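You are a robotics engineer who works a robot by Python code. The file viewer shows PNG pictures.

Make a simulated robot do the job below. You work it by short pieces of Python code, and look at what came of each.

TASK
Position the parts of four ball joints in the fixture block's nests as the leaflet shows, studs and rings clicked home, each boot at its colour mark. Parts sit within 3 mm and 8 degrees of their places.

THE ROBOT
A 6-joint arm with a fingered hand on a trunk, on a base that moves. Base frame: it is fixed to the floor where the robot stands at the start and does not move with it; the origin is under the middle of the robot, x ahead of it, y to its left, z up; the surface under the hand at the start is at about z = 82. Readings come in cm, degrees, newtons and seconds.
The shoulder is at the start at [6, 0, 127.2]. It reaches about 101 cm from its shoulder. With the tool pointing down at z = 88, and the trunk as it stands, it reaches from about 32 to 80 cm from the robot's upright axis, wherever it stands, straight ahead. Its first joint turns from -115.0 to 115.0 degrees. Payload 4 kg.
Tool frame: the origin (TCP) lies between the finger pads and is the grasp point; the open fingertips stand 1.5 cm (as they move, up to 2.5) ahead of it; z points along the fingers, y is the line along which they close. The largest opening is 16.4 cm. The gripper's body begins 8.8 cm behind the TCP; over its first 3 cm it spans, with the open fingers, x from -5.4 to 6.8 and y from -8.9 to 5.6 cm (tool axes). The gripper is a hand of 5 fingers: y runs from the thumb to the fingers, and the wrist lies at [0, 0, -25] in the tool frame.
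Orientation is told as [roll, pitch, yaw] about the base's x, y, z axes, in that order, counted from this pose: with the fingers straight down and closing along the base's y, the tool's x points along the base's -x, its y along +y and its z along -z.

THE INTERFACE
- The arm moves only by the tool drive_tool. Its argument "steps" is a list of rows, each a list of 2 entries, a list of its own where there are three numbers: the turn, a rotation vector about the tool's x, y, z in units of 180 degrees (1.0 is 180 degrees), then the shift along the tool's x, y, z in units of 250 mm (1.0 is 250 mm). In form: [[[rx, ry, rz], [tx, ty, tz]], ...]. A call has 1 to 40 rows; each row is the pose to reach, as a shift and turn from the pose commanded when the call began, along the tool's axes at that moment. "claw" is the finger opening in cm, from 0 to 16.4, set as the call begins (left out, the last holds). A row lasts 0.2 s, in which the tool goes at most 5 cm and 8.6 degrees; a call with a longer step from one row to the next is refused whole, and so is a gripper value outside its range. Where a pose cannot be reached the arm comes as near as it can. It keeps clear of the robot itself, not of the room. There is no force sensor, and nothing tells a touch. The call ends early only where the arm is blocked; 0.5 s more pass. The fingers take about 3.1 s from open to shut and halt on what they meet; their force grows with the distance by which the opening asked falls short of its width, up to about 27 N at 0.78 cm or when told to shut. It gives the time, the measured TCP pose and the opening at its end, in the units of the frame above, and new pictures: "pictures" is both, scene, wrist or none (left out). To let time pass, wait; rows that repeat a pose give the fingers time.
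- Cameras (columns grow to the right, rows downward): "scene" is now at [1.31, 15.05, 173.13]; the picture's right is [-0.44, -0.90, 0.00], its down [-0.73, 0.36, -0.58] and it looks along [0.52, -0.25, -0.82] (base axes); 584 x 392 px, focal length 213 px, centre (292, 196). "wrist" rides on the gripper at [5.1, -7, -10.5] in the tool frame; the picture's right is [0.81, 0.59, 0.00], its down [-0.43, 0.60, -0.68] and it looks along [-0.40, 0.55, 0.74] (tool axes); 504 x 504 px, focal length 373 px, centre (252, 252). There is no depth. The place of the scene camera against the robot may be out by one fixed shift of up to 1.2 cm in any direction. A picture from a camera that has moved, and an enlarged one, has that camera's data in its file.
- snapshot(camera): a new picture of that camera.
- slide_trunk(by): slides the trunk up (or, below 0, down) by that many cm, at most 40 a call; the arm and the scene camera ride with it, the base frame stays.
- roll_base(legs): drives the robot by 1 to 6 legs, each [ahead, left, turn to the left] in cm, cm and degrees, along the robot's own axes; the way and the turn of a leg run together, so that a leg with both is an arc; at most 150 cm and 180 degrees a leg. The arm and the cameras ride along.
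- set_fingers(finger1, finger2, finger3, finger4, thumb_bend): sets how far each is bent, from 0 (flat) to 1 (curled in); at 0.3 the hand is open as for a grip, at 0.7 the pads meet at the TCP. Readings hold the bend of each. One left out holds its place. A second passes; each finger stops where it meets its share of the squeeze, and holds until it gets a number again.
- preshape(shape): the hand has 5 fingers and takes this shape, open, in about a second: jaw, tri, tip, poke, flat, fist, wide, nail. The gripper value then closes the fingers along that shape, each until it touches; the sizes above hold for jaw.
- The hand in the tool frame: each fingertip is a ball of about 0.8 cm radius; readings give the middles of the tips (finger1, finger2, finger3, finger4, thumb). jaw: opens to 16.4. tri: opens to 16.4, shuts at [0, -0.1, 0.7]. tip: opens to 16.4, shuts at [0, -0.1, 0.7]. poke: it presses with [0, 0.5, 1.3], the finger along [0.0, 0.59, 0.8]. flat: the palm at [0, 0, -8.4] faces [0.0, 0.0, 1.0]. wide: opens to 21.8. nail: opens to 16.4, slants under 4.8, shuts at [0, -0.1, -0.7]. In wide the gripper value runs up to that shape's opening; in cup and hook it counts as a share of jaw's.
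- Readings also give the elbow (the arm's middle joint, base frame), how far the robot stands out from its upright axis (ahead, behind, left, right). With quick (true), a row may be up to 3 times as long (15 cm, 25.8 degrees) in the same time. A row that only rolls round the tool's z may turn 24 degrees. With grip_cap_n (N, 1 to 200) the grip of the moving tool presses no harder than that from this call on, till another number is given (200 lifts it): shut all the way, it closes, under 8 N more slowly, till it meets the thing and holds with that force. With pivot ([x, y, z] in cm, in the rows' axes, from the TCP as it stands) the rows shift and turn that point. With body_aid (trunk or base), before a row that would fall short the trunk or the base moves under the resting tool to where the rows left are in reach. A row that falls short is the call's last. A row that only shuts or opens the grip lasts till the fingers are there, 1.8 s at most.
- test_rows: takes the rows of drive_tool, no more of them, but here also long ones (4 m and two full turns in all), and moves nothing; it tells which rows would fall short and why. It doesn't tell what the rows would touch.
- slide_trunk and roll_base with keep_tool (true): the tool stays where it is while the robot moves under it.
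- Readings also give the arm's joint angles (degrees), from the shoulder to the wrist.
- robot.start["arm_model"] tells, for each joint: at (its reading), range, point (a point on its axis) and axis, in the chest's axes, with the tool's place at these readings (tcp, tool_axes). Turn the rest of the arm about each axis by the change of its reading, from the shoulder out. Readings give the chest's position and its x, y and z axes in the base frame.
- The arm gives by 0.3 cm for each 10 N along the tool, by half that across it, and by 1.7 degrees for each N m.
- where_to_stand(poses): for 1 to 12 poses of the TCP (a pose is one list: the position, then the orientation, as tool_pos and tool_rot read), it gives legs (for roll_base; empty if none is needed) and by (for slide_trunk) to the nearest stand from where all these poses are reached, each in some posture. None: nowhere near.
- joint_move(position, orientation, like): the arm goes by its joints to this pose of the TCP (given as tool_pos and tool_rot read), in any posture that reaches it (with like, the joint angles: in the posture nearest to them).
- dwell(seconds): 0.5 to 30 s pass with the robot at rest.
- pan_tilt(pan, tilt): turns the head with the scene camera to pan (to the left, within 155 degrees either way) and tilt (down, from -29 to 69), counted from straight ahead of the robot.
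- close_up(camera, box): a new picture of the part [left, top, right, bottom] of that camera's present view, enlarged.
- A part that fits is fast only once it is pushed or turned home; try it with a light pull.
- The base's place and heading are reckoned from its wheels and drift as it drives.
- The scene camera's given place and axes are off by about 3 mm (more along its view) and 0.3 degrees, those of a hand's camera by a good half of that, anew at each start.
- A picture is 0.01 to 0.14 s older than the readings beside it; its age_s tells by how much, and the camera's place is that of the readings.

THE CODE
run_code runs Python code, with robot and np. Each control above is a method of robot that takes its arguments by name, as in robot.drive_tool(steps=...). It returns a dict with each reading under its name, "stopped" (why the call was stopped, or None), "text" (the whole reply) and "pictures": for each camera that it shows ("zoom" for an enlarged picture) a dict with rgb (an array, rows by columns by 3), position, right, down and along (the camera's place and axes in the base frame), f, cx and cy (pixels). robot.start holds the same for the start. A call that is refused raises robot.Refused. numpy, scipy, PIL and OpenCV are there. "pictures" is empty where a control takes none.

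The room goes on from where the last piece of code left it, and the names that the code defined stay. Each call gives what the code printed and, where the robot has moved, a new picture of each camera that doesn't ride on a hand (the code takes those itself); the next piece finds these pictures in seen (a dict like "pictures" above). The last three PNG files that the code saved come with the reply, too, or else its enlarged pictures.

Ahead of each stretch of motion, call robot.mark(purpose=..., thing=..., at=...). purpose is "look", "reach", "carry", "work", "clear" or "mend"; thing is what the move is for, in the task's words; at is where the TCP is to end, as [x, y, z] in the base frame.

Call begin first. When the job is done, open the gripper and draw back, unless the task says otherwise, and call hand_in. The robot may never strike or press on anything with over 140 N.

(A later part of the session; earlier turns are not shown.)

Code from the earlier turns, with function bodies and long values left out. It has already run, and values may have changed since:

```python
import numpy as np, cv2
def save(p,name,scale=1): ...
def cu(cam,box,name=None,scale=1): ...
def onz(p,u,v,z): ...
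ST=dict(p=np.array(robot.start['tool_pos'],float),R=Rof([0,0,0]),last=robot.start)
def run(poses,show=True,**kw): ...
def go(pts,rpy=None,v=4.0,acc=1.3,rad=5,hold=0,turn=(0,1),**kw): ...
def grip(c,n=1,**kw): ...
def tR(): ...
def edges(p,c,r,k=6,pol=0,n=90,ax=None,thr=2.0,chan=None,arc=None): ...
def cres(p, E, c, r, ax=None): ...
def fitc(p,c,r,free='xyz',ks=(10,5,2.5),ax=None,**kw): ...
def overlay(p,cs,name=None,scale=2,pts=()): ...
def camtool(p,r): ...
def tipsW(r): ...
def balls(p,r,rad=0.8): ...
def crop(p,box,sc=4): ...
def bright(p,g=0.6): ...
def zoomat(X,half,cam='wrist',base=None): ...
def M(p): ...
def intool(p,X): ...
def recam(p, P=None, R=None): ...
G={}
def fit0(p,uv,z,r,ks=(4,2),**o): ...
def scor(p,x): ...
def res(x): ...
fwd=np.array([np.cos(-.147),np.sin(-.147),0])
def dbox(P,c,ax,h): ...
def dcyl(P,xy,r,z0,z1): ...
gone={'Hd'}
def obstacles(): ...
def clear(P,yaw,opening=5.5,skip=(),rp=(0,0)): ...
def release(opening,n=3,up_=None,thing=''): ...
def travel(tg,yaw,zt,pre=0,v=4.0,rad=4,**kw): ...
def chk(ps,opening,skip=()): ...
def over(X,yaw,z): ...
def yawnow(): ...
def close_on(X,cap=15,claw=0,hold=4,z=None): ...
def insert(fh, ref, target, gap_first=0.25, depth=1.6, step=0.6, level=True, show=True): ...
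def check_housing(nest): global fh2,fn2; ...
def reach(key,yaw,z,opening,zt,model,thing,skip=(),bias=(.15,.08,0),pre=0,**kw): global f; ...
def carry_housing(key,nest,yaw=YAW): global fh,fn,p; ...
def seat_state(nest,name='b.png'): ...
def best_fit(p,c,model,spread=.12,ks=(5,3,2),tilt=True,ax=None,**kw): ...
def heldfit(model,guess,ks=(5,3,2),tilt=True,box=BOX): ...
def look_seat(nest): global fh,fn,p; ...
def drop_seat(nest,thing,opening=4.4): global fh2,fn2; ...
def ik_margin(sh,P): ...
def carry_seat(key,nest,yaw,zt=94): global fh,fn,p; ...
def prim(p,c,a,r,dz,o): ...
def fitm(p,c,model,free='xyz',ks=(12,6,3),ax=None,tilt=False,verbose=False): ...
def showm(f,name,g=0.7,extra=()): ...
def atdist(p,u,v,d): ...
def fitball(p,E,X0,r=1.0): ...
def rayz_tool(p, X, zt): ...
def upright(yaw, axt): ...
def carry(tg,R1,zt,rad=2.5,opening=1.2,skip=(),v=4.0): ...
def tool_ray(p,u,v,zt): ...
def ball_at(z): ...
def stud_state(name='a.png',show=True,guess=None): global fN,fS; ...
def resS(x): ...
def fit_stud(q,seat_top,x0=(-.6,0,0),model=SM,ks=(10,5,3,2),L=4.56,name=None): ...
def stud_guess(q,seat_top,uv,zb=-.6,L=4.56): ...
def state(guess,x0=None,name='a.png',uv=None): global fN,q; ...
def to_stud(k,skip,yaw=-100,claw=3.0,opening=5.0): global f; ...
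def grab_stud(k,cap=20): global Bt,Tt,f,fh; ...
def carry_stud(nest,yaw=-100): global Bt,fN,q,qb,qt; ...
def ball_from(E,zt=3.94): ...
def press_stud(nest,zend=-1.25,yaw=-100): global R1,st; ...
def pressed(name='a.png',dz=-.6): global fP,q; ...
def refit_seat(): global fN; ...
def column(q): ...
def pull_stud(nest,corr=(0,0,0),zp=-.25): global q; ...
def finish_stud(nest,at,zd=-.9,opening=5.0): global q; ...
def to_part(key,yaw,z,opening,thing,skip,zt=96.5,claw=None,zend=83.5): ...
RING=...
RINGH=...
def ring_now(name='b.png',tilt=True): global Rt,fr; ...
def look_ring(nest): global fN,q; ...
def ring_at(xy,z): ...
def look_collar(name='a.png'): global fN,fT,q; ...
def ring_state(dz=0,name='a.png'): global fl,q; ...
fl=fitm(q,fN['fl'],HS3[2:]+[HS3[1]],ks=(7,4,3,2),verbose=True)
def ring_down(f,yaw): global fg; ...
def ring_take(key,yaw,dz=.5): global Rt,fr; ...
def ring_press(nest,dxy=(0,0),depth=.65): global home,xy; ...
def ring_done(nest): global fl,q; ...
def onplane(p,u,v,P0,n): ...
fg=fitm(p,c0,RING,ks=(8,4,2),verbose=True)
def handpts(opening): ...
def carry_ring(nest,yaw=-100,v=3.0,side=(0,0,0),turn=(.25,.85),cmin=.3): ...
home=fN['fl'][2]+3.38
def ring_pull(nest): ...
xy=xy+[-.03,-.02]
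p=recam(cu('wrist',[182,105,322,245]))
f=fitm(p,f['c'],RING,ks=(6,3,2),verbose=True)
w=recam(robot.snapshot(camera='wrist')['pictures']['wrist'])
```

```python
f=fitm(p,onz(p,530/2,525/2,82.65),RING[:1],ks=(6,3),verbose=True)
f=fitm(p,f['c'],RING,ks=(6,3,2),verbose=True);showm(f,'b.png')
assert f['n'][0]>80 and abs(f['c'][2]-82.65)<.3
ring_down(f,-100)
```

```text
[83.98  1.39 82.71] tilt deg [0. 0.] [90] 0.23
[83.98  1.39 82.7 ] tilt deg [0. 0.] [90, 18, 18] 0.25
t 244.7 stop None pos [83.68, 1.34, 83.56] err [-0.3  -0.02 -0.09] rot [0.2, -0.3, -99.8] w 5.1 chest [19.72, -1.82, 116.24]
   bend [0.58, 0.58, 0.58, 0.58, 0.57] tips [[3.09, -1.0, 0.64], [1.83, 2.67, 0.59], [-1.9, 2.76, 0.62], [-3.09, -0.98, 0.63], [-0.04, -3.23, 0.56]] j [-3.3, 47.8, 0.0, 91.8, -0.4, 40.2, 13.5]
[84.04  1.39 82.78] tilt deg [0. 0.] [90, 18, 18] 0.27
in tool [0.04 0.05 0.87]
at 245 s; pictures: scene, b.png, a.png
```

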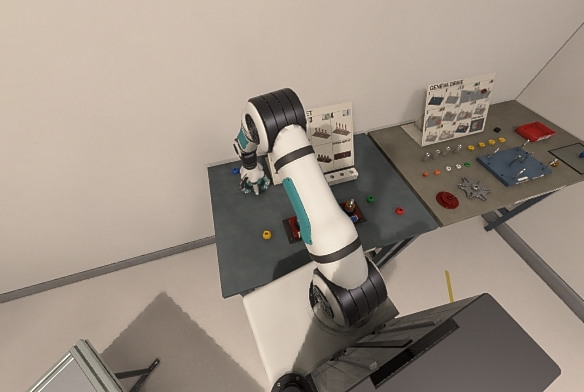

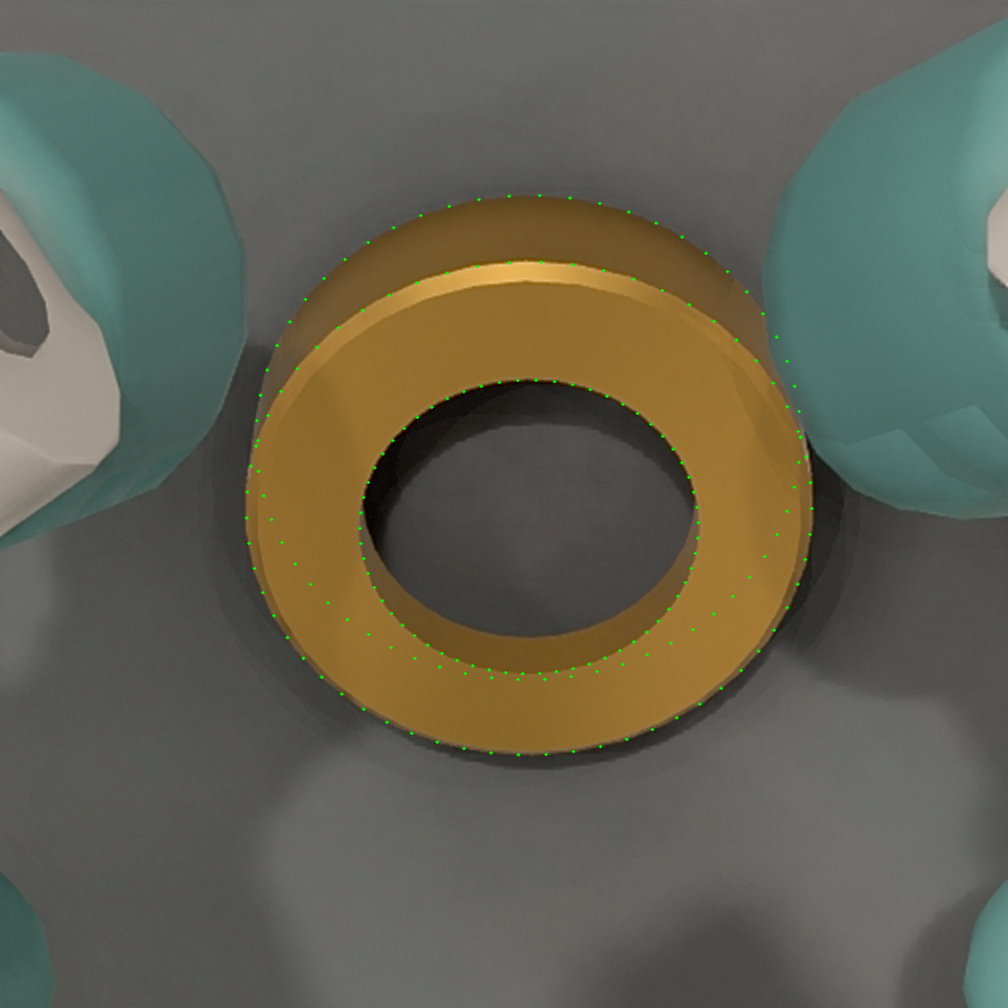

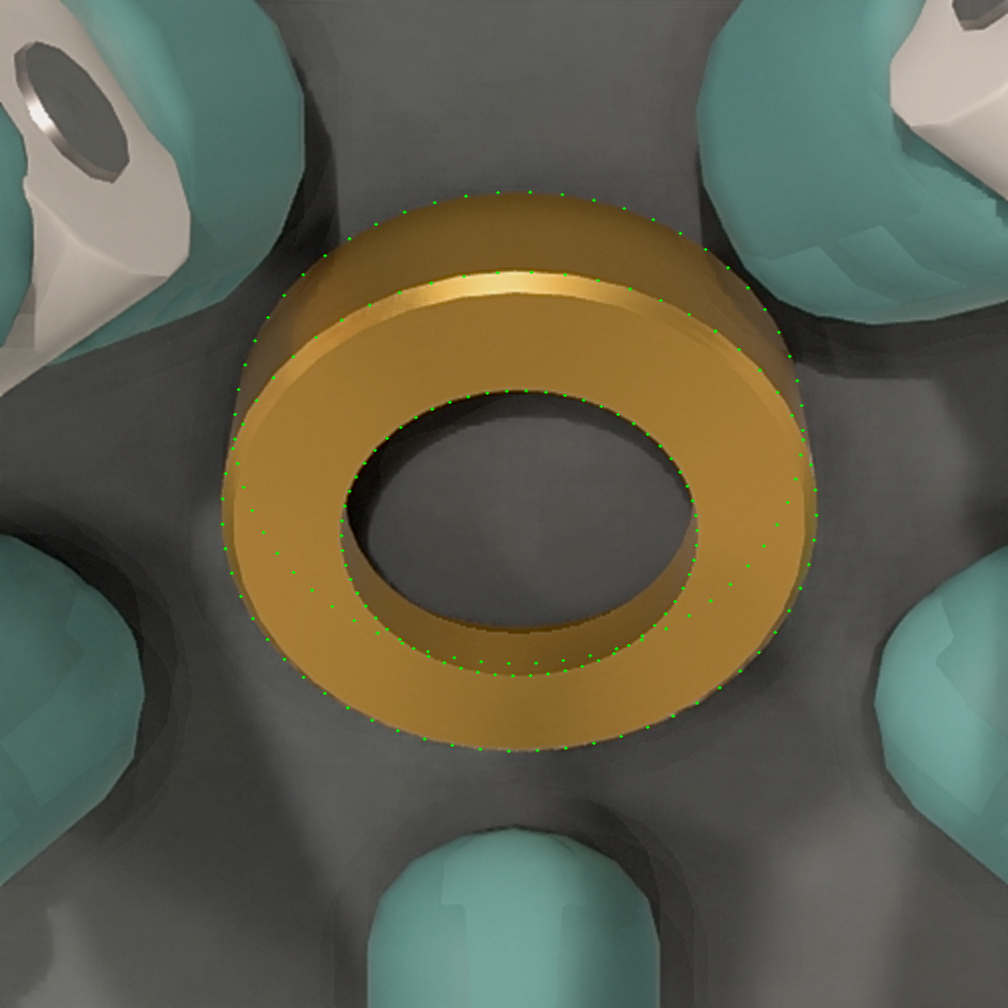

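```python
ring_take('Ra',-100,dz=.48)
```

```text
t 245.6 stop None pos [83.72, 1.32, 83.27] err [-0.31 -0.04  0.01] rot [0.3, -0.3, -99.8] w 4.5 chest [19.67, -1.82, 116.25]
   bend [0.64, 0.65, 0.65, 0.64, 0.6] tips [[2.15, -0.66, 0.29], [1.29, 1.69, 0.19], [-1.34, 1.72, 0.14], [-2.09, -0.68, 0.29], [0.05, -2.46, 0.28]] j [-3.3, 48.3, 0.0, 91.5, -0.4, 40.0, 13.4]
t 246.3 stop None pos [83.79, 1.48, 83.66] err [-0.24  0.12  0.4 ] rot [0.3, -0.1, -99.8] w 4.29 chest [19.66, -1.86, 116.15]
   bend [0.65, 0.66, 0.66, 0.66, 0.6] tips [[2.01, -0.68, 0.2], [1.18, 1.63, 0.23], [-1.22, 1.65, 0.27], [-1.88, -0.51, 0.2], [0.03, -2.31, 0.29]] j [-3.3, 48.0, 0.0, 91.5, -0.4, 40.1, 13.4]
[83.92  1.59 82.91] tilt deg [0. 0.] [4, 16, 7, 3, 4] 0.64
gripped: ring in tool [ 0.21 -0.15  0.35]
t 247.8 stop None pos [83.79, 1.43, 85.09] err [-0.24  0.07  0.13] rot [0.2, -0.3, -99.7] w 2.8 chest [19.76, -1.81, 116.3]
   bend [0.63, 0.63, 0.63, 0.63, 0.63] tips [[2.01, -0.64, 0.71], [1.27, 1.78, 0.52], [-1.39, 1.83, 0.75], [-1.99, -0.73, 0.78], [-0.01, -2.16, 0.61]] j [-3.4, 46.4, 0.0, 91.8, -0.4, 41.5, 13.5]
[83.5   1.75 84.73] tilt deg [ 11.38 -12.94] [0, 26, 1, 1, 9] 0.48
ring in tool [ 0.29 -0.59  0.23]
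at 249 s; pictures: scene, a.png, b.png
```

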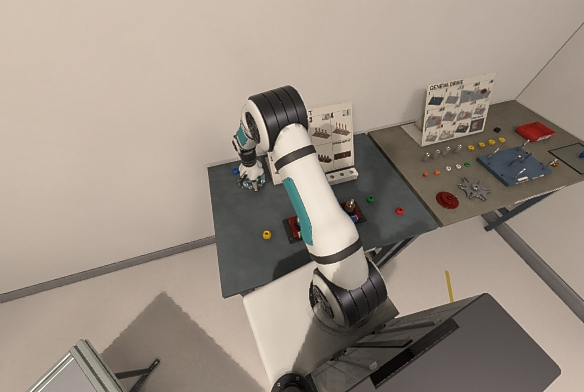

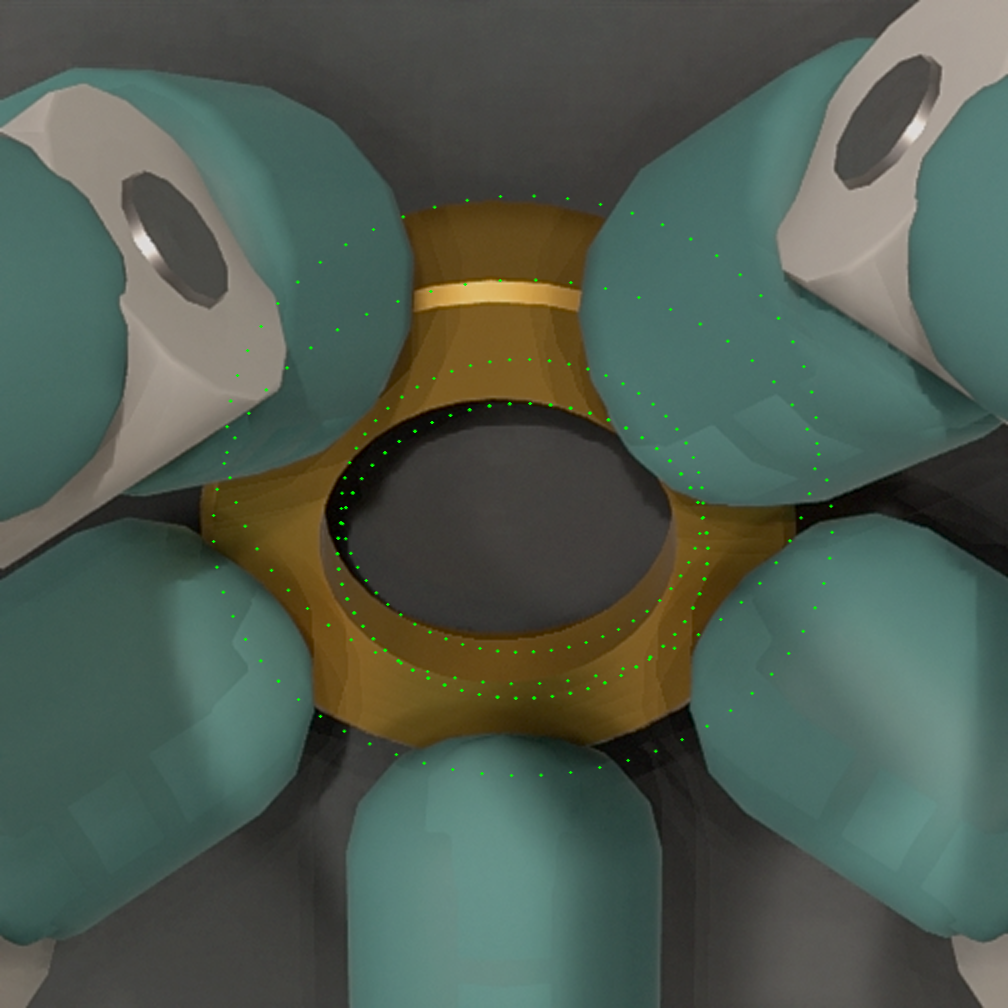

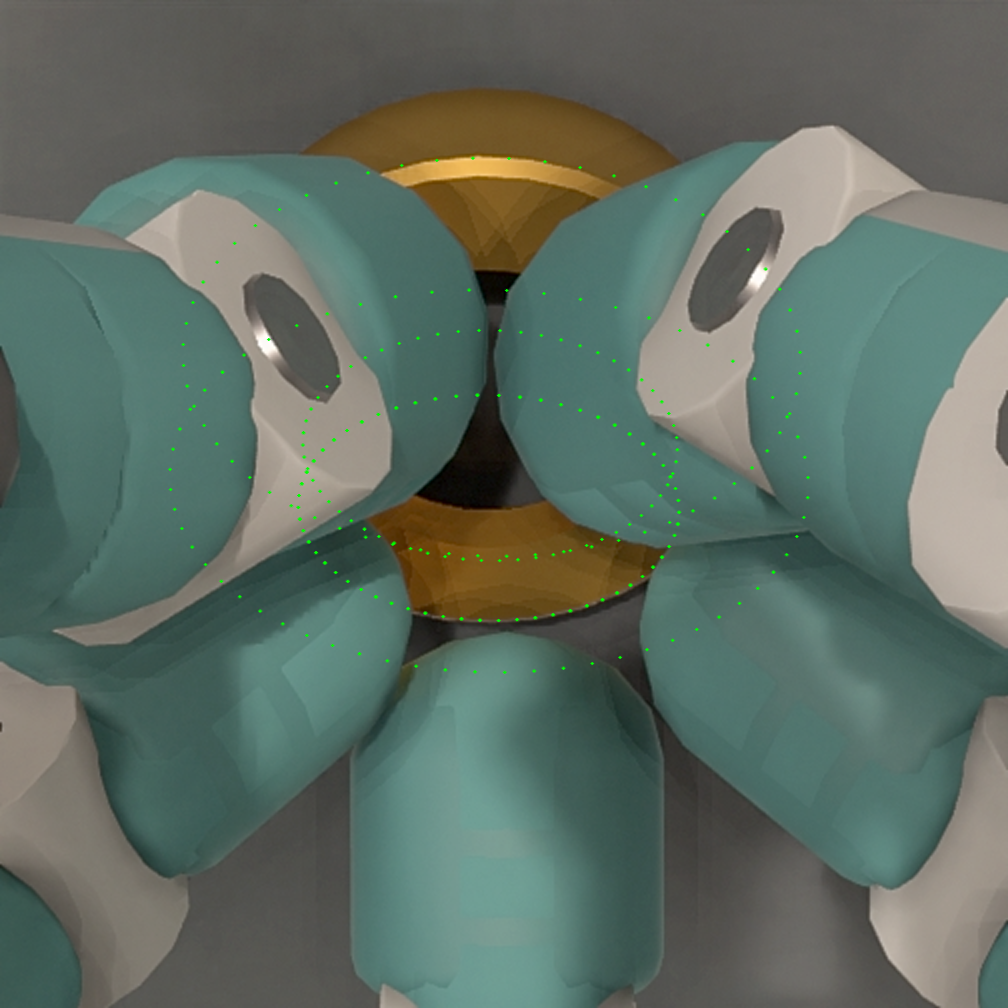

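```python
gone.discard('Ra')
robot.mark(purpose='mend',thing='fourth ring, gripped anew',at=list(map(float,over(fg['c'],-100,fg['c'][2]+.63))))
grip(5.0)
p=recam(cu('wrist',[172,115,332,275]))
f=best_fit(p,fg['c'],RING[:1],tilt=False,spread=.2,ks=(10,5,3))
f=fitm(p,f['c'],RING,ks=(6,3,2),tilt=True,verbose=True);showm(f,'b.png');print(intool(p,f['c']))
```

```text
t 249.7 stop None pos [83.79, 1.43, 85.08] err [-0.24  0.07  0.12] rot [0.2, -0.3, -99.7] w 5.03 chest [19.76, -1.81, 116.3]
   bend [0.58, 0.58, 0.58, 0.58, 0.58] tips [[3.05, -1.0, 0.62], [1.94, 2.74, 0.69], [-1.88, 2.74, 0.61], [-3.27, -0.98, 0.61], [-0.01, -3.28, 0.69]] j [-3.4, 46.5, 0.0, 91.8, -0.4, 41.5, 13.5]
[83.97  1.22 82.7 ] tilt deg [0. 0.] [90] 0.19
[83.97  1.21 82.68] tilt deg [-0.03  0.02] [90, 16, 18] 0.24
[-0.15 -0.03  2.27]
at 250 s; pictures: scene, b.png
```

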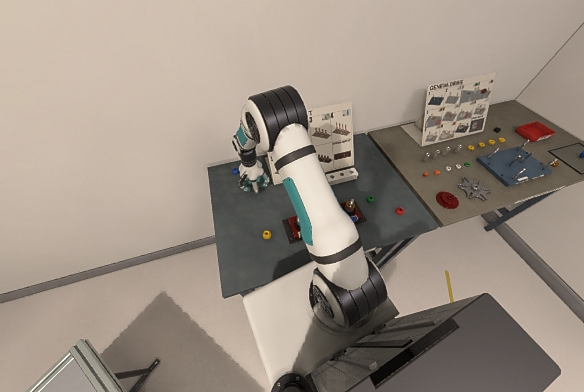

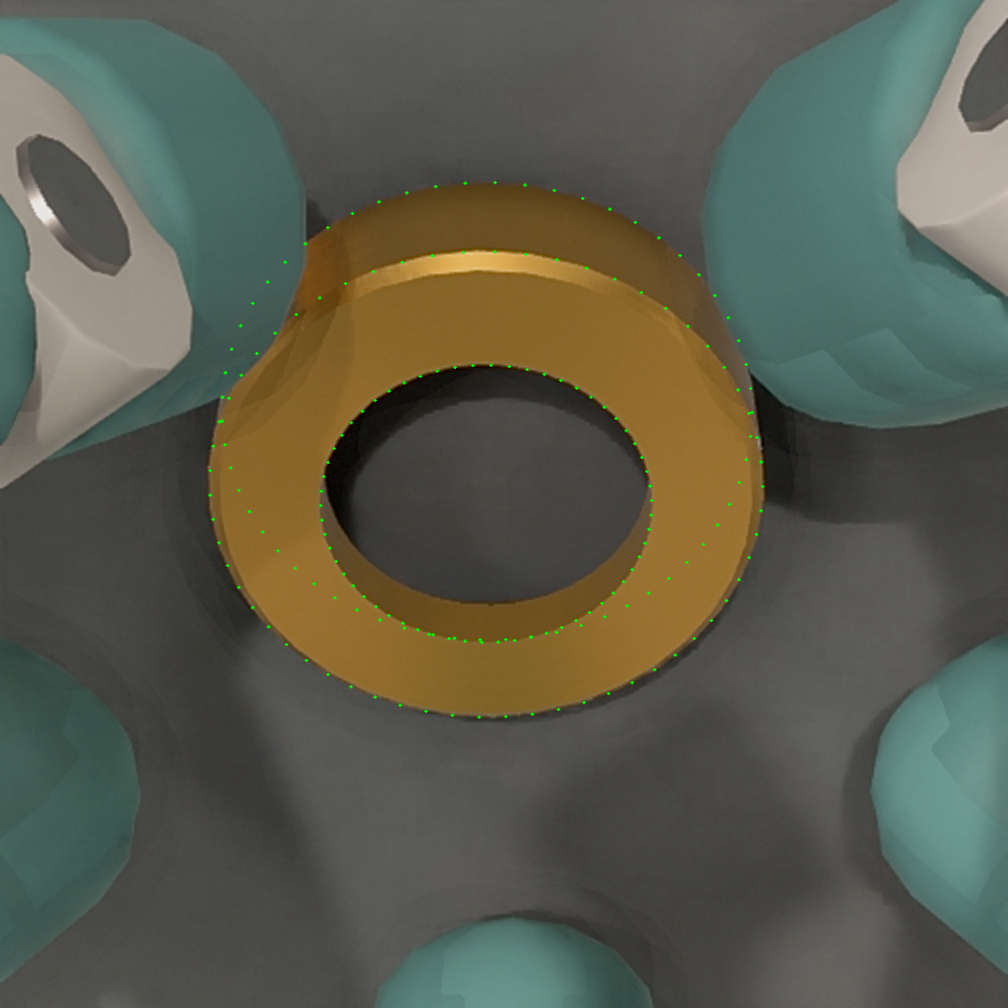

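```python
go([over(f['c'],-100,f['c'][2]+.8)],v=.7,acc=.3,claw=4.4)
p=recam(cu('wrist',[172,130,332,290]))
fg=fitm(p,f['c'],RING,ks=(8,4,2),verbose=True);print('in tool',intool(p,fg['c']));showm(fg,'a.png')
```

```text
t 251.0 stop None pos [83.75, 1.16, 83.58] err [-0.22 -0.02  0.1 ] rot [0.2, -0.3, -99.7] w 4.35 chest [19.76, -1.81, 116.3]
   bend [0.59, 0.59, 0.6, 0.6, 0.6] tips [[2.88, -0.93, 0.59], [1.82, 2.5, 0.64], [-1.77, 2.4, 0.56], [-2.75, -0.83, 0.7], [0.0, -2.91, 0.66]] j [-3.1, 48.0, 0.0, 91.6, -0.4, 40.2, 13.2]
[84.09  1.22 82.67] tilt deg [0. 0.] [90, 19, 18] 0.29
in tool [0.05 0.11 0.82]
at 251 s; pictures: scene, a.png
```

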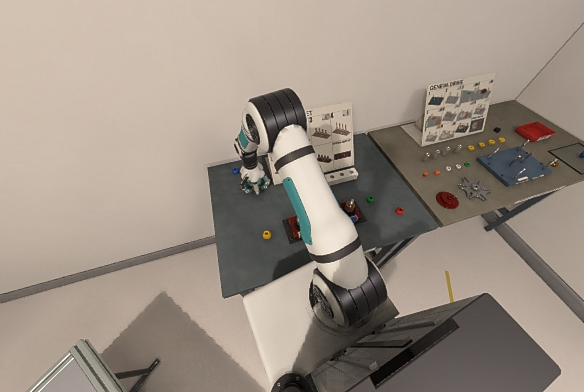

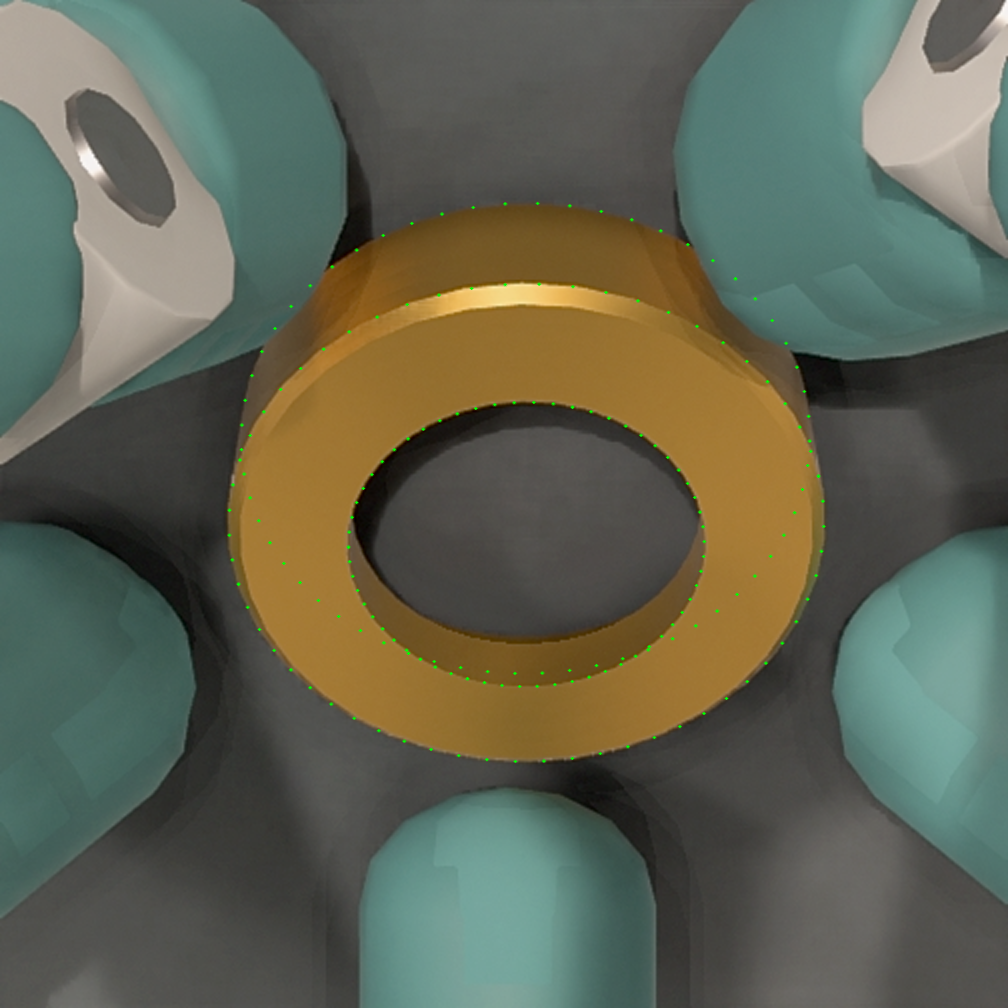

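```python
run([(ST['p']+[.04,0,-.12],ST['R'])])
grip(0,grip_cap_n=14)
p=recam(cu('wrist',[172,130,332,290]))
fr=best_fit(p,ST['p']+ST['R']@np.array([-.07,.12,.85]),RINGH,ks=(6,3,2),tilt=False);Rt=intool(p,fr['c']);print('gripped: ring in tool',Rt);showm(fr,'a.png')
```

```text
t 251.6 stop None pos [83.79, 1.16, 83.56] err [-0.22 -0.02  0.2 ] rot [0.1, -0.2, -99.7] w 4.5 chest [19.72, -1.8, 116.31]
   bend [0.6, 0.59, 0.6, 0.6, 0.59] tips [[2.79, -0.87, 0.53], [1.75, 2.43, 0.55], [-1.77, 2.4, 0.56], [-2.71, -0.88, 0.54], [0.08, -2.95, 0.6]] j [-3.1, 48.1, 0.0, 91.4, -0.3, 40.3, 13.1]
t 252.3 stop None pos [83.76, 1.15, 83.57] err [-0.25 -0.03  0.21] rot [0.1, -0.3, -99.7] w 3.35 chest [19.73, -1.8, 116.2]
   bend [0.61, 0.61, 0.62, 0.62, 0.62] tips [[2.41, -0.77, 0.54], [1.55, 2.12, 0.6], [-1.58, 2.0, 0.71], [-2.28, -0.82, 0.69], [0.0, -2.44, 0.7]] j [-3.1, 48.2, 0.0, 91.3, -0.3, 40.4, 13.2]
[84.17  1.14 82.57] tilt deg [0. 0.] [22, 42, 24, 12, 11] 0.37
gripped: ring in tool [-0.01  0.16  0.79]
at 252 s; pictures: scene, a.png
```

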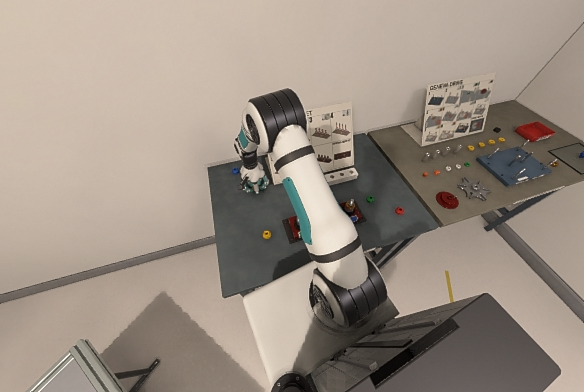

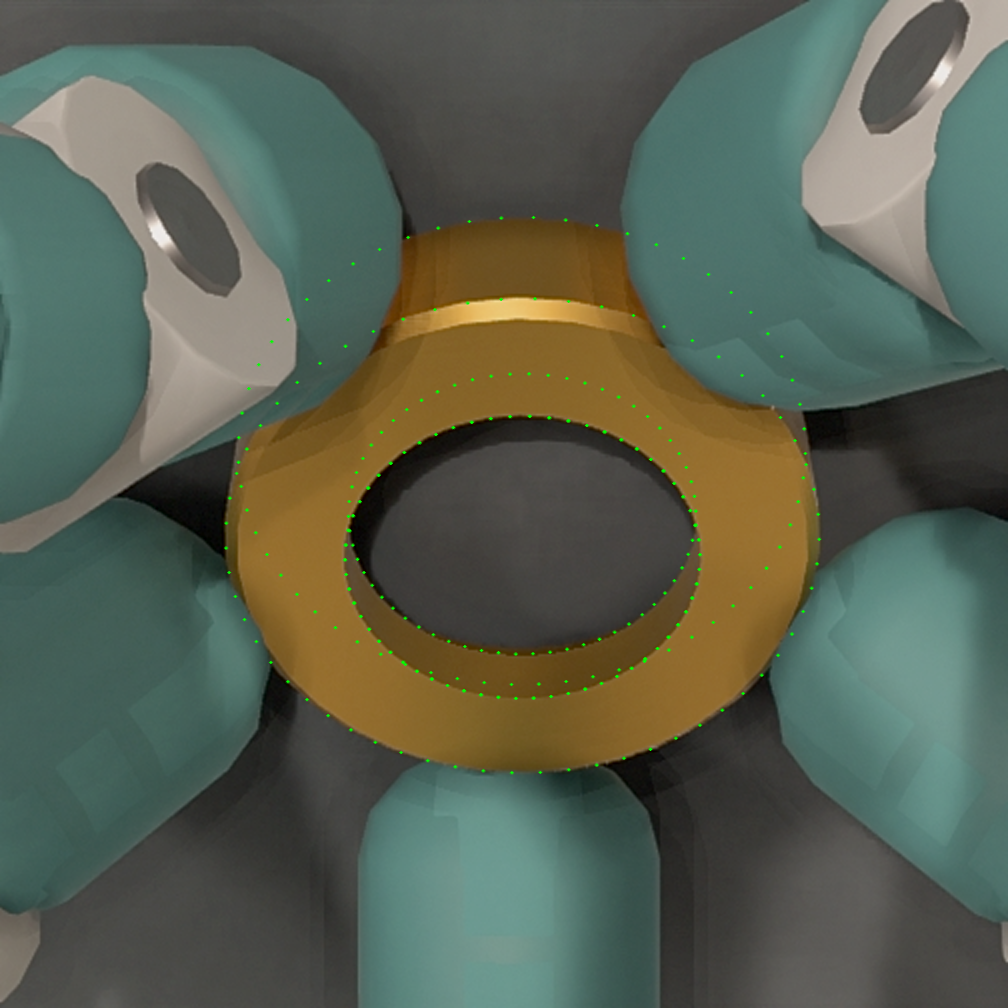

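```python
robot.mark(purpose='carry',thing='fourth ring',at=list(map(float,ST['p']+[0,0,1.8])))
go([ST['p']+[0,0,1.8]],v=.6,acc=.2)
p=recam(cu('wrist',[172,130,332,290]))
fr=best_fit(p,ST['p']+ST['R']@np.r_[-.03,0,1.2],RINGH,spread=.15,ks=(6,3,2),tilt=True);Rt=intool(p,fr['c']);print('ring in tool',Rt);showm(fr,'b.png')
```

```text
t 253.7 stop None pos [83.76, 1.31, 85.23] err [-0.25  0.13  0.07] rot [0.2, -0.3, -99.7] w 3.11 chest [19.78, -1.75, 116.12]
   bend [0.64, 0.65, 0.66, 0.66, 0.63] tips [[2.04, -0.68, 0.5], [1.23, 1.62, 0.42], [-1.06, 1.52, 0.36], [-1.84, -0.53, 0.51], [-0.01, -1.81, 0.38]] j [-3.2, 46.1, 0.0, 92.0, -0.4, 41.6, 13.3]
[84.07  1.17 83.87] tilt deg [-1.34 -0.06] [9, 38, 28, 7, 11] 0.41
ring in tool [-0.01  0.06  1.3 ]
at 254 s; pictures: scene, b.png
```

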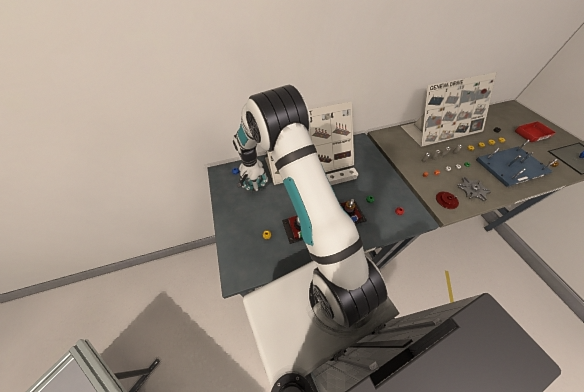

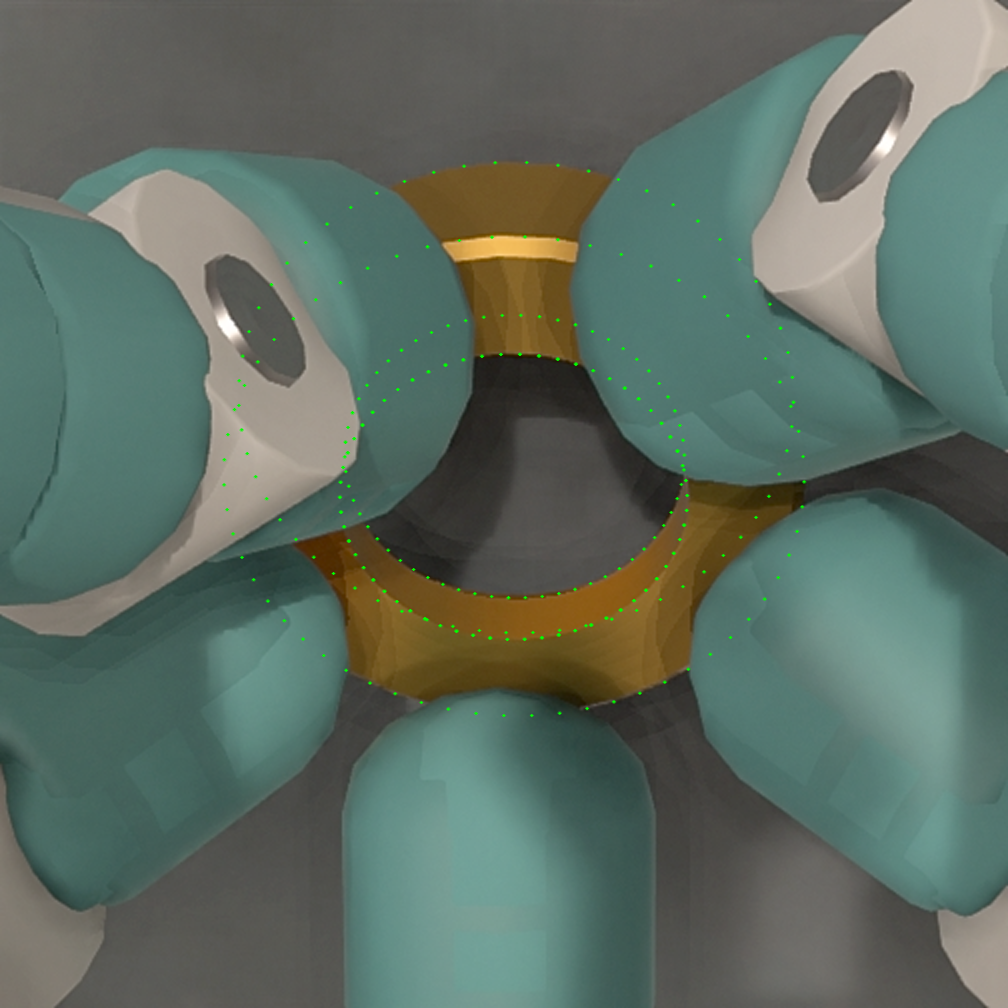

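```python
gone.add('Ra'); Rt_=Rt.copy()
carry_ring('green',side=-2*fwd)
```

```text
clearance (1.63, 'stud green row 16/17') | every row is in reach
t 257.4 stop None pos [56.44, -8.32, 96.1] err [-0.26 -0.02  0.12] rot [0.3, -0.2, -99.7] w 3.11 chest [19.65, -1.8, 116.26]
   bend [0.64, 0.65, 0.66, 0.66, 0.63] tips [[2.04, -0.68, 0.5], [1.23, 1.62, 0.42], [-1.06, 1.52, 0.36], [-1.84, -0.53, 0.51], [-0.01, -1.81, 0.38]] j [11.7, 0.9, 0.0, 143.0, -0.3, 35.8, -1.7]
[56.78 -8.33 94.65] tilt deg [-0.99  0.66] [8, 37, 18, 7, 10] 0.41
ring in tool [-0.02  0.09  1.33]
[56.67 -8.19 86.4 ] tilt deg [0. 0.] [40, 31] 0.23
[56.74 -8.26 89.15] tilt deg [0. 0.] [44] 0.32
seat - ring [-0.05  0.07 -5.5 ]
at 257 s; pictures: scene, b.png, a.png
```

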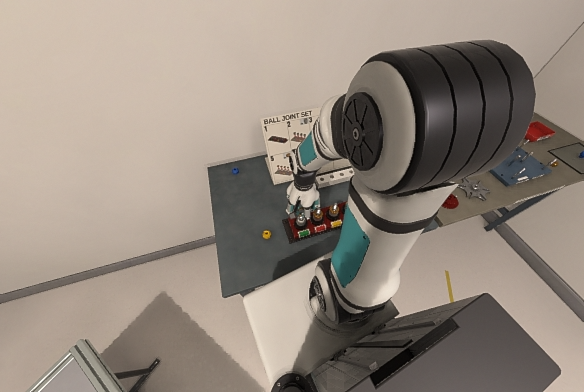

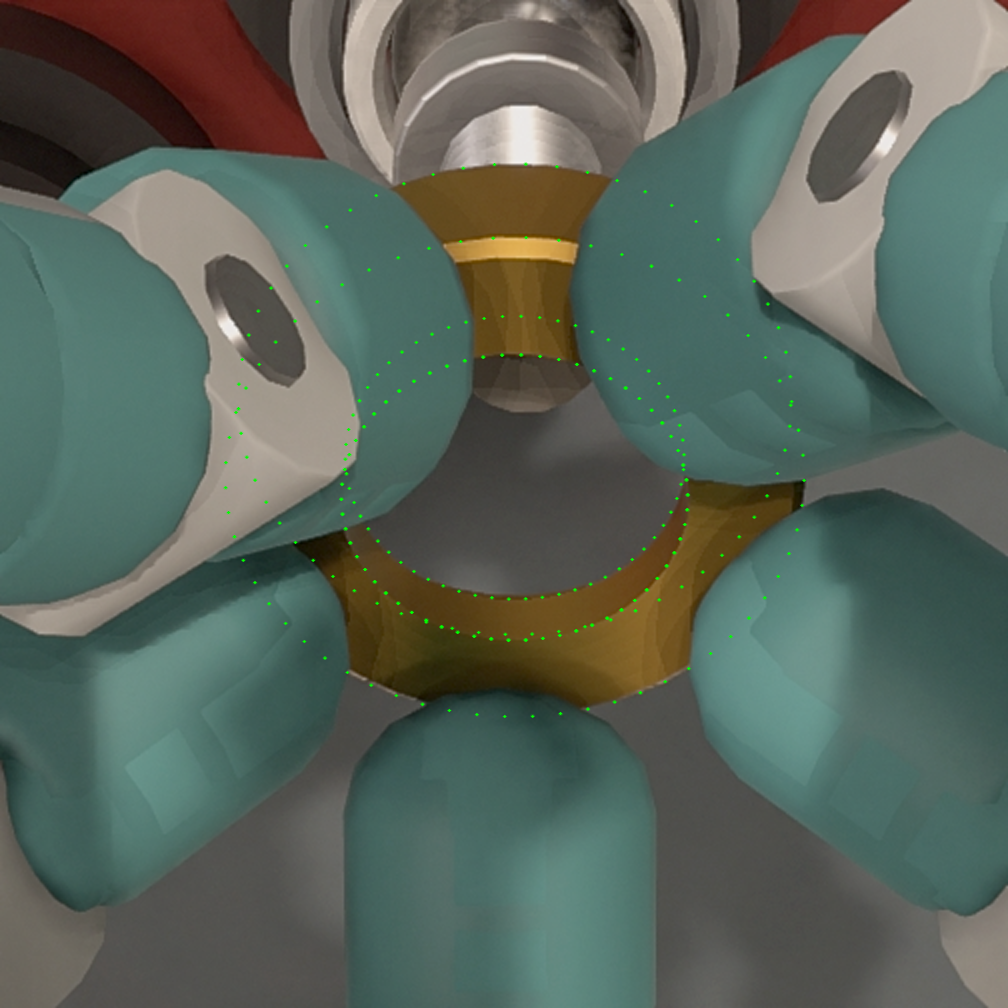

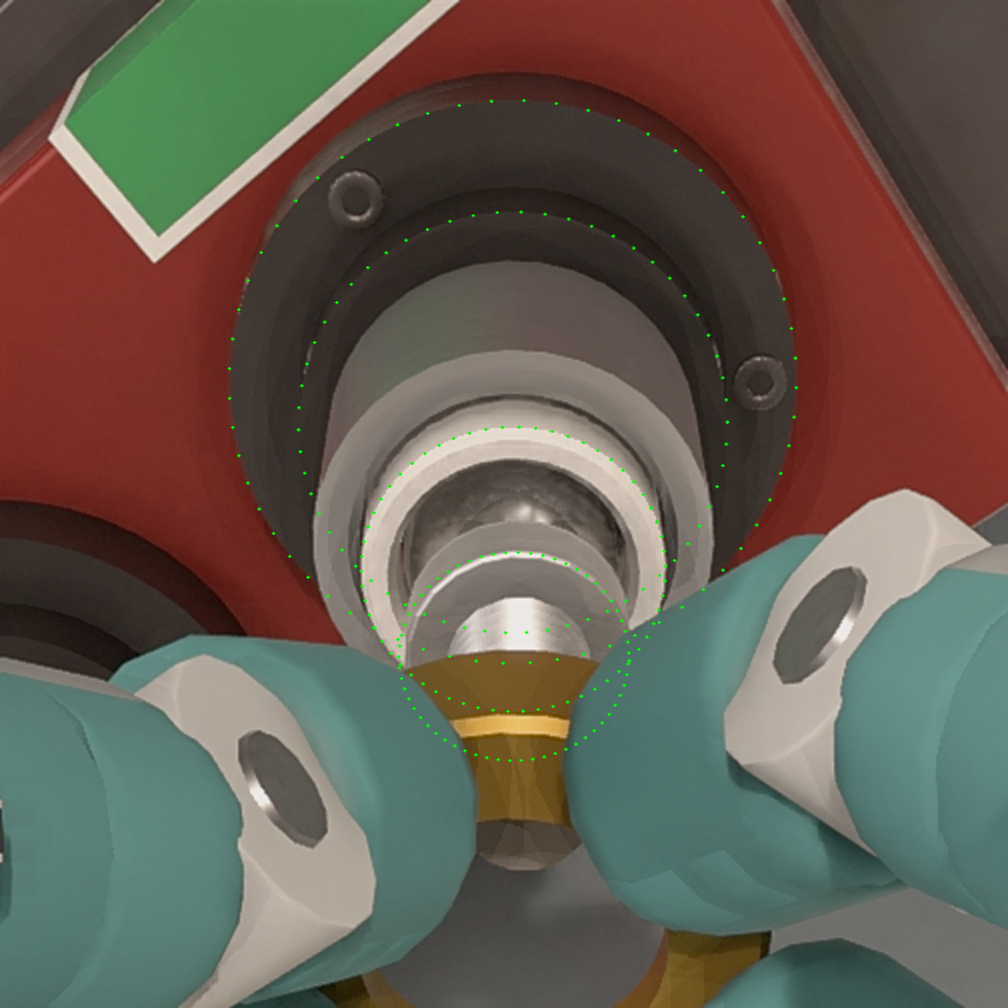

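```python
Rt=np.array([-0.01,0.07,1.30])
seatE=fN['c']+[0,0,2.75]; xy=seatE[:2]+[-.02,.03]; print('seat - nest',fN['c']-fN['fl'])
dseat=fN['c']-fN['fl']
go([ring_at(xy,seatE[2]+4.6)[0],ring_at(xy,seatE[2]+2.25)[0]],v=1.0,acc=.4,rad=1)
look_collar()
```

```text
seat - nest [ 0.07 -0.08  0.  ]
t 258.8 stop None pos [56.43, -8.14, 92.85] err [-0.22  0.07  0.15] rot [0.2, -0.3, -99.7] w 3.11 chest [19.66, -1.8, 116.26]
   bend [0.64, 0.65, 0.66, 0.66, 0.63] tips [[2.04, -0.68, 0.5], [1.23, 1.62, 0.42], [-1.06, 1.52, 0.36], [-1.84, -0.53, 0.51], [-0.01, -1.81, 0.38]] j [11.5, 6.4, 0.0, 143.7, -0.4, 29.7, -1.3]
[56.7  -8.24 86.41] tilt deg [0. 0.] [39, 30] 0.26
[56.75 -8.21 93.17] tilt deg [0. 0.] [81, 9] 0.49
nest - ring [-0.02 -0.01 -4.99] stud top - ring [ 0.07 -0.01  1.72]
at 259 s; pictures: scene, a.png
```

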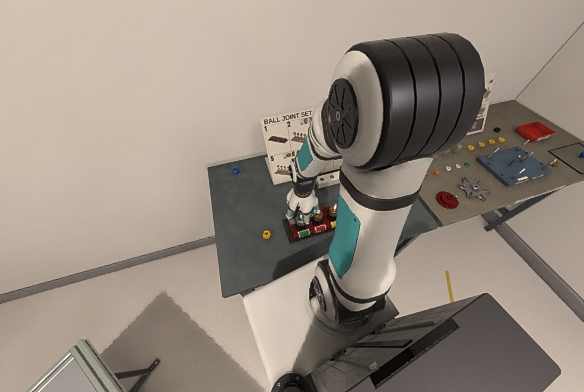

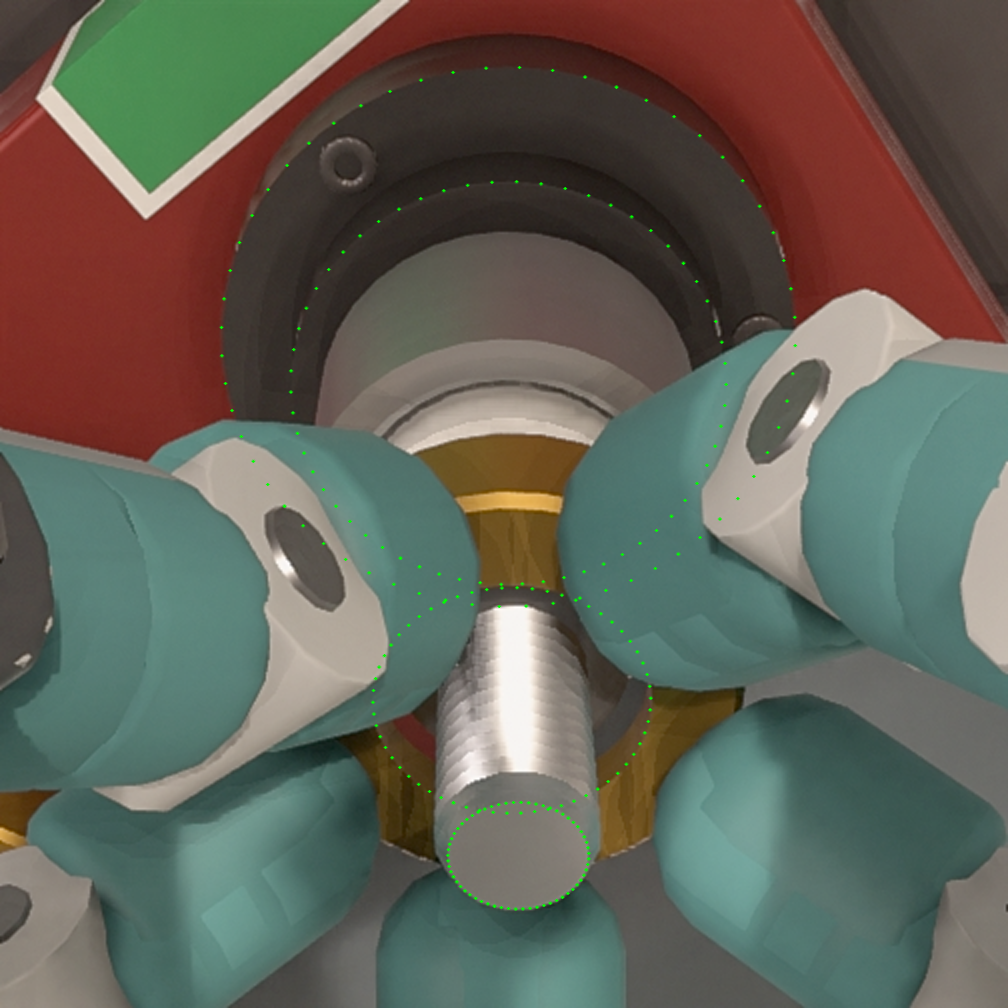

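```python
xy=xy+[.05,-.05]
home=fN['fl'][2]+3.38
zc=(ST['p']+ST['R']@Rt)[2]
run([ring_at(xy,z) for z in np.linspace(zc,home+.45,7)[1:]])
ring_state(0)
```

```text
t 260.2 stop None pos [56.47, -8.25, 91.64] err [-0.23  0.01  0.1 ] rot [0.2, -0.2, -99.7] w 3.11 chest [19.67, -1.8, 116.26]
   bend [0.64, 0.65, 0.66, 0.66, 0.63] tips [[2.04, -0.68, 0.5], [1.23, 1.62, 0.42], [-1.06, 1.52, 0.36], [-1.84, -0.53, 0.51], [-0.01, -1.81, 0.38]] j [11.7, 8.6, 0.0, 143.5, -0.4, 27.7, -1.5]
[56.65 -8.14 86.46] tilt deg [0. 0.] [30, 28, 13] 0.42
ring (if unslipped) above home [ 0.11 -0.14  0.4 ] arm gives [-0.04  0.1   0.05]
at 260 s; pictures: scene, a.png
```

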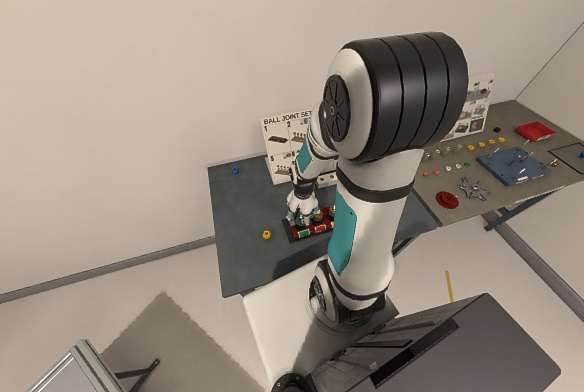

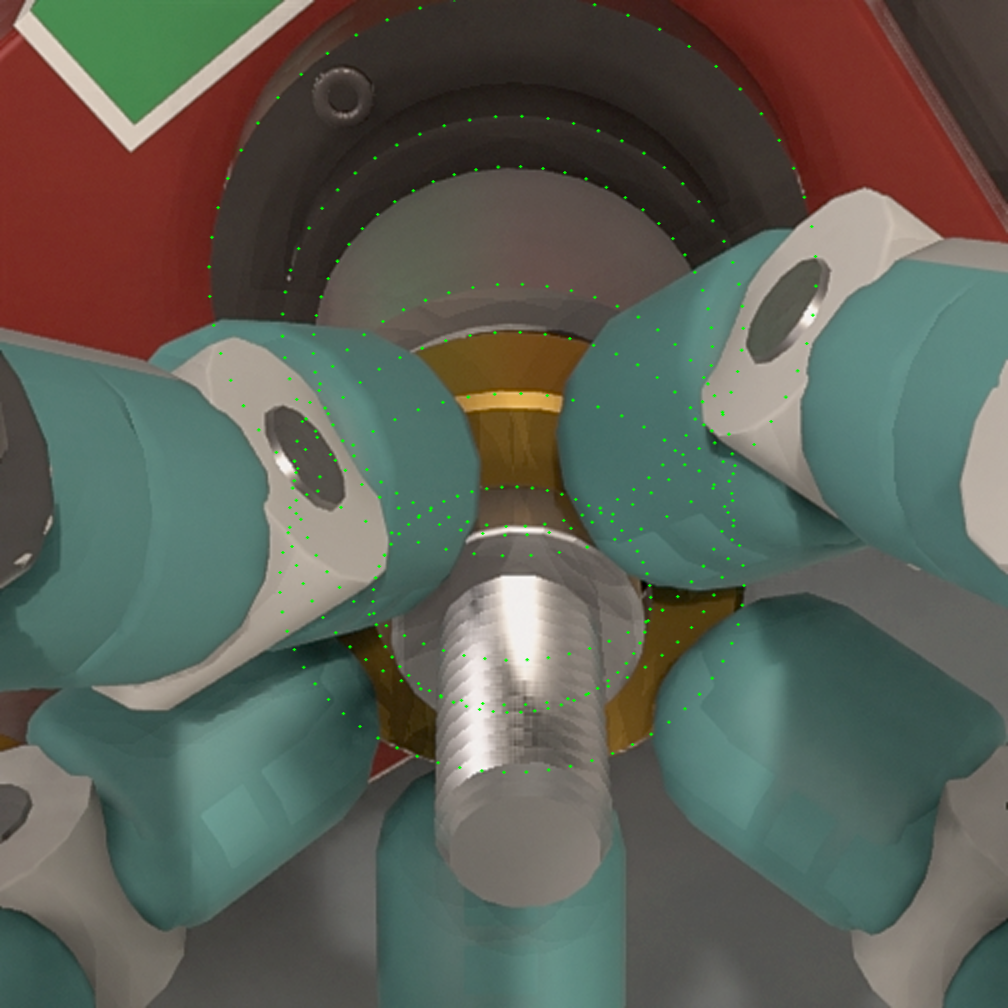

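```python
fl['c']=fl['c']+[.02,-.03,-.05]
ring_press('green',(-.05,.06),depth=.68)
```

```text
t 261.7 stop None pos [56.53, -8.23, 91.06] err [-0.12 -0.03  0.65] rot [0.1, -0.2, -99.7] w 3.14 chest [19.54, -1.86, 116.33]
   bend [0.64, 0.65, 0.66, 0.66, 0.63] tips [[1.99, -0.54, 0.61], [1.23, 1.62, 0.42], [-1.06, 1.52, 0.36], [-1.84, -0.53, 0.51], [-0.01, -1.81, 0.38]] j [11.6, 9.8, 0.0, 143.4, -0.4, 26.7, -1.5]
[56.68 -8.15 85.9 ] tilt deg [0. 0.] [35, 24, 28] 0.43
ring (if unslipped) above home [ 0.03 -0.07 -0.17] arm gives [ 0.01  0.02 -0.51]
at 262 s; pictures: scene, a.png
```

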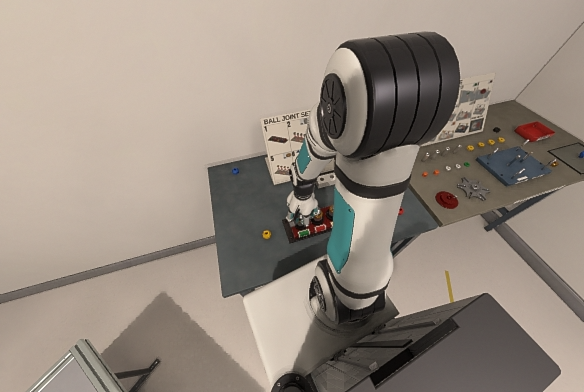

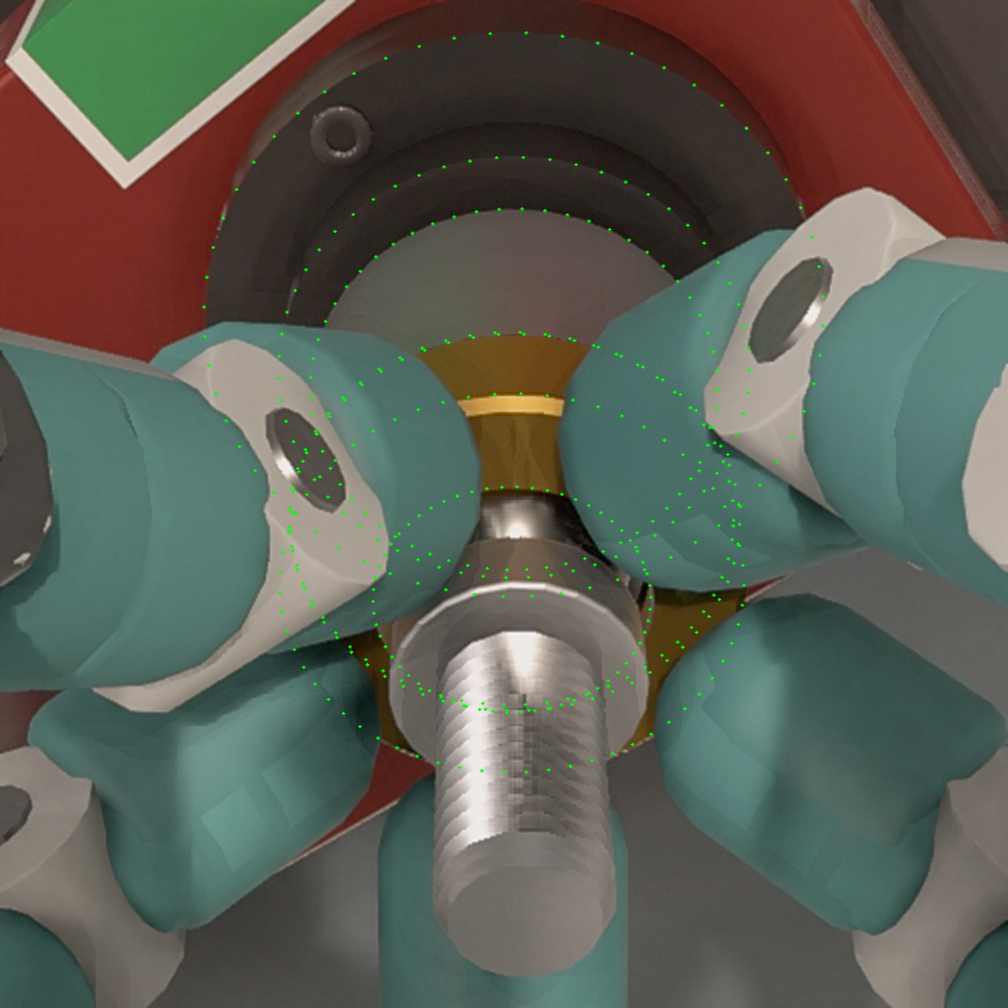

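```python
robot.mark(purpose='work',thing='light pull on the ring at the green mark',at=list(map(float,ring_at(xy,home+.5)[0])))
run([ring_at(xy,home+d) for d in (-.3,.05,.3,.5)])
ring_state(0.1)
```

```text
t 262.8 stop None pos [56.48, -8.2, 91.39] err [-0.17 -0.   -0.2 ] rot [0.2, -0.3, -99.7] w 3.14 chest [19.69, -1.84, 116.35]
   bend [0.64, 0.65, 0.66, 0.66, 0.63] tips [[2.0, -0.73, 0.51], [1.23, 1.62, 0.42], [-1.06, 1.52, 0.36], [-1.84, -0.53, 0.51], [-0.01, -1.81, 0.38]] j [11.5, 8.6, 0.0, 143.7, -0.5, 27.5, -1.2]
[56.7  -8.23 86.5 ] tilt deg [0. 0.] [38, 31, 7] 0.32
ring (if unslipped) above home [0.02 0.   0.4 ] arm gives [ 0.03 -0.06  0.1 ]
at 263 s; pictures: scene, a.png
```

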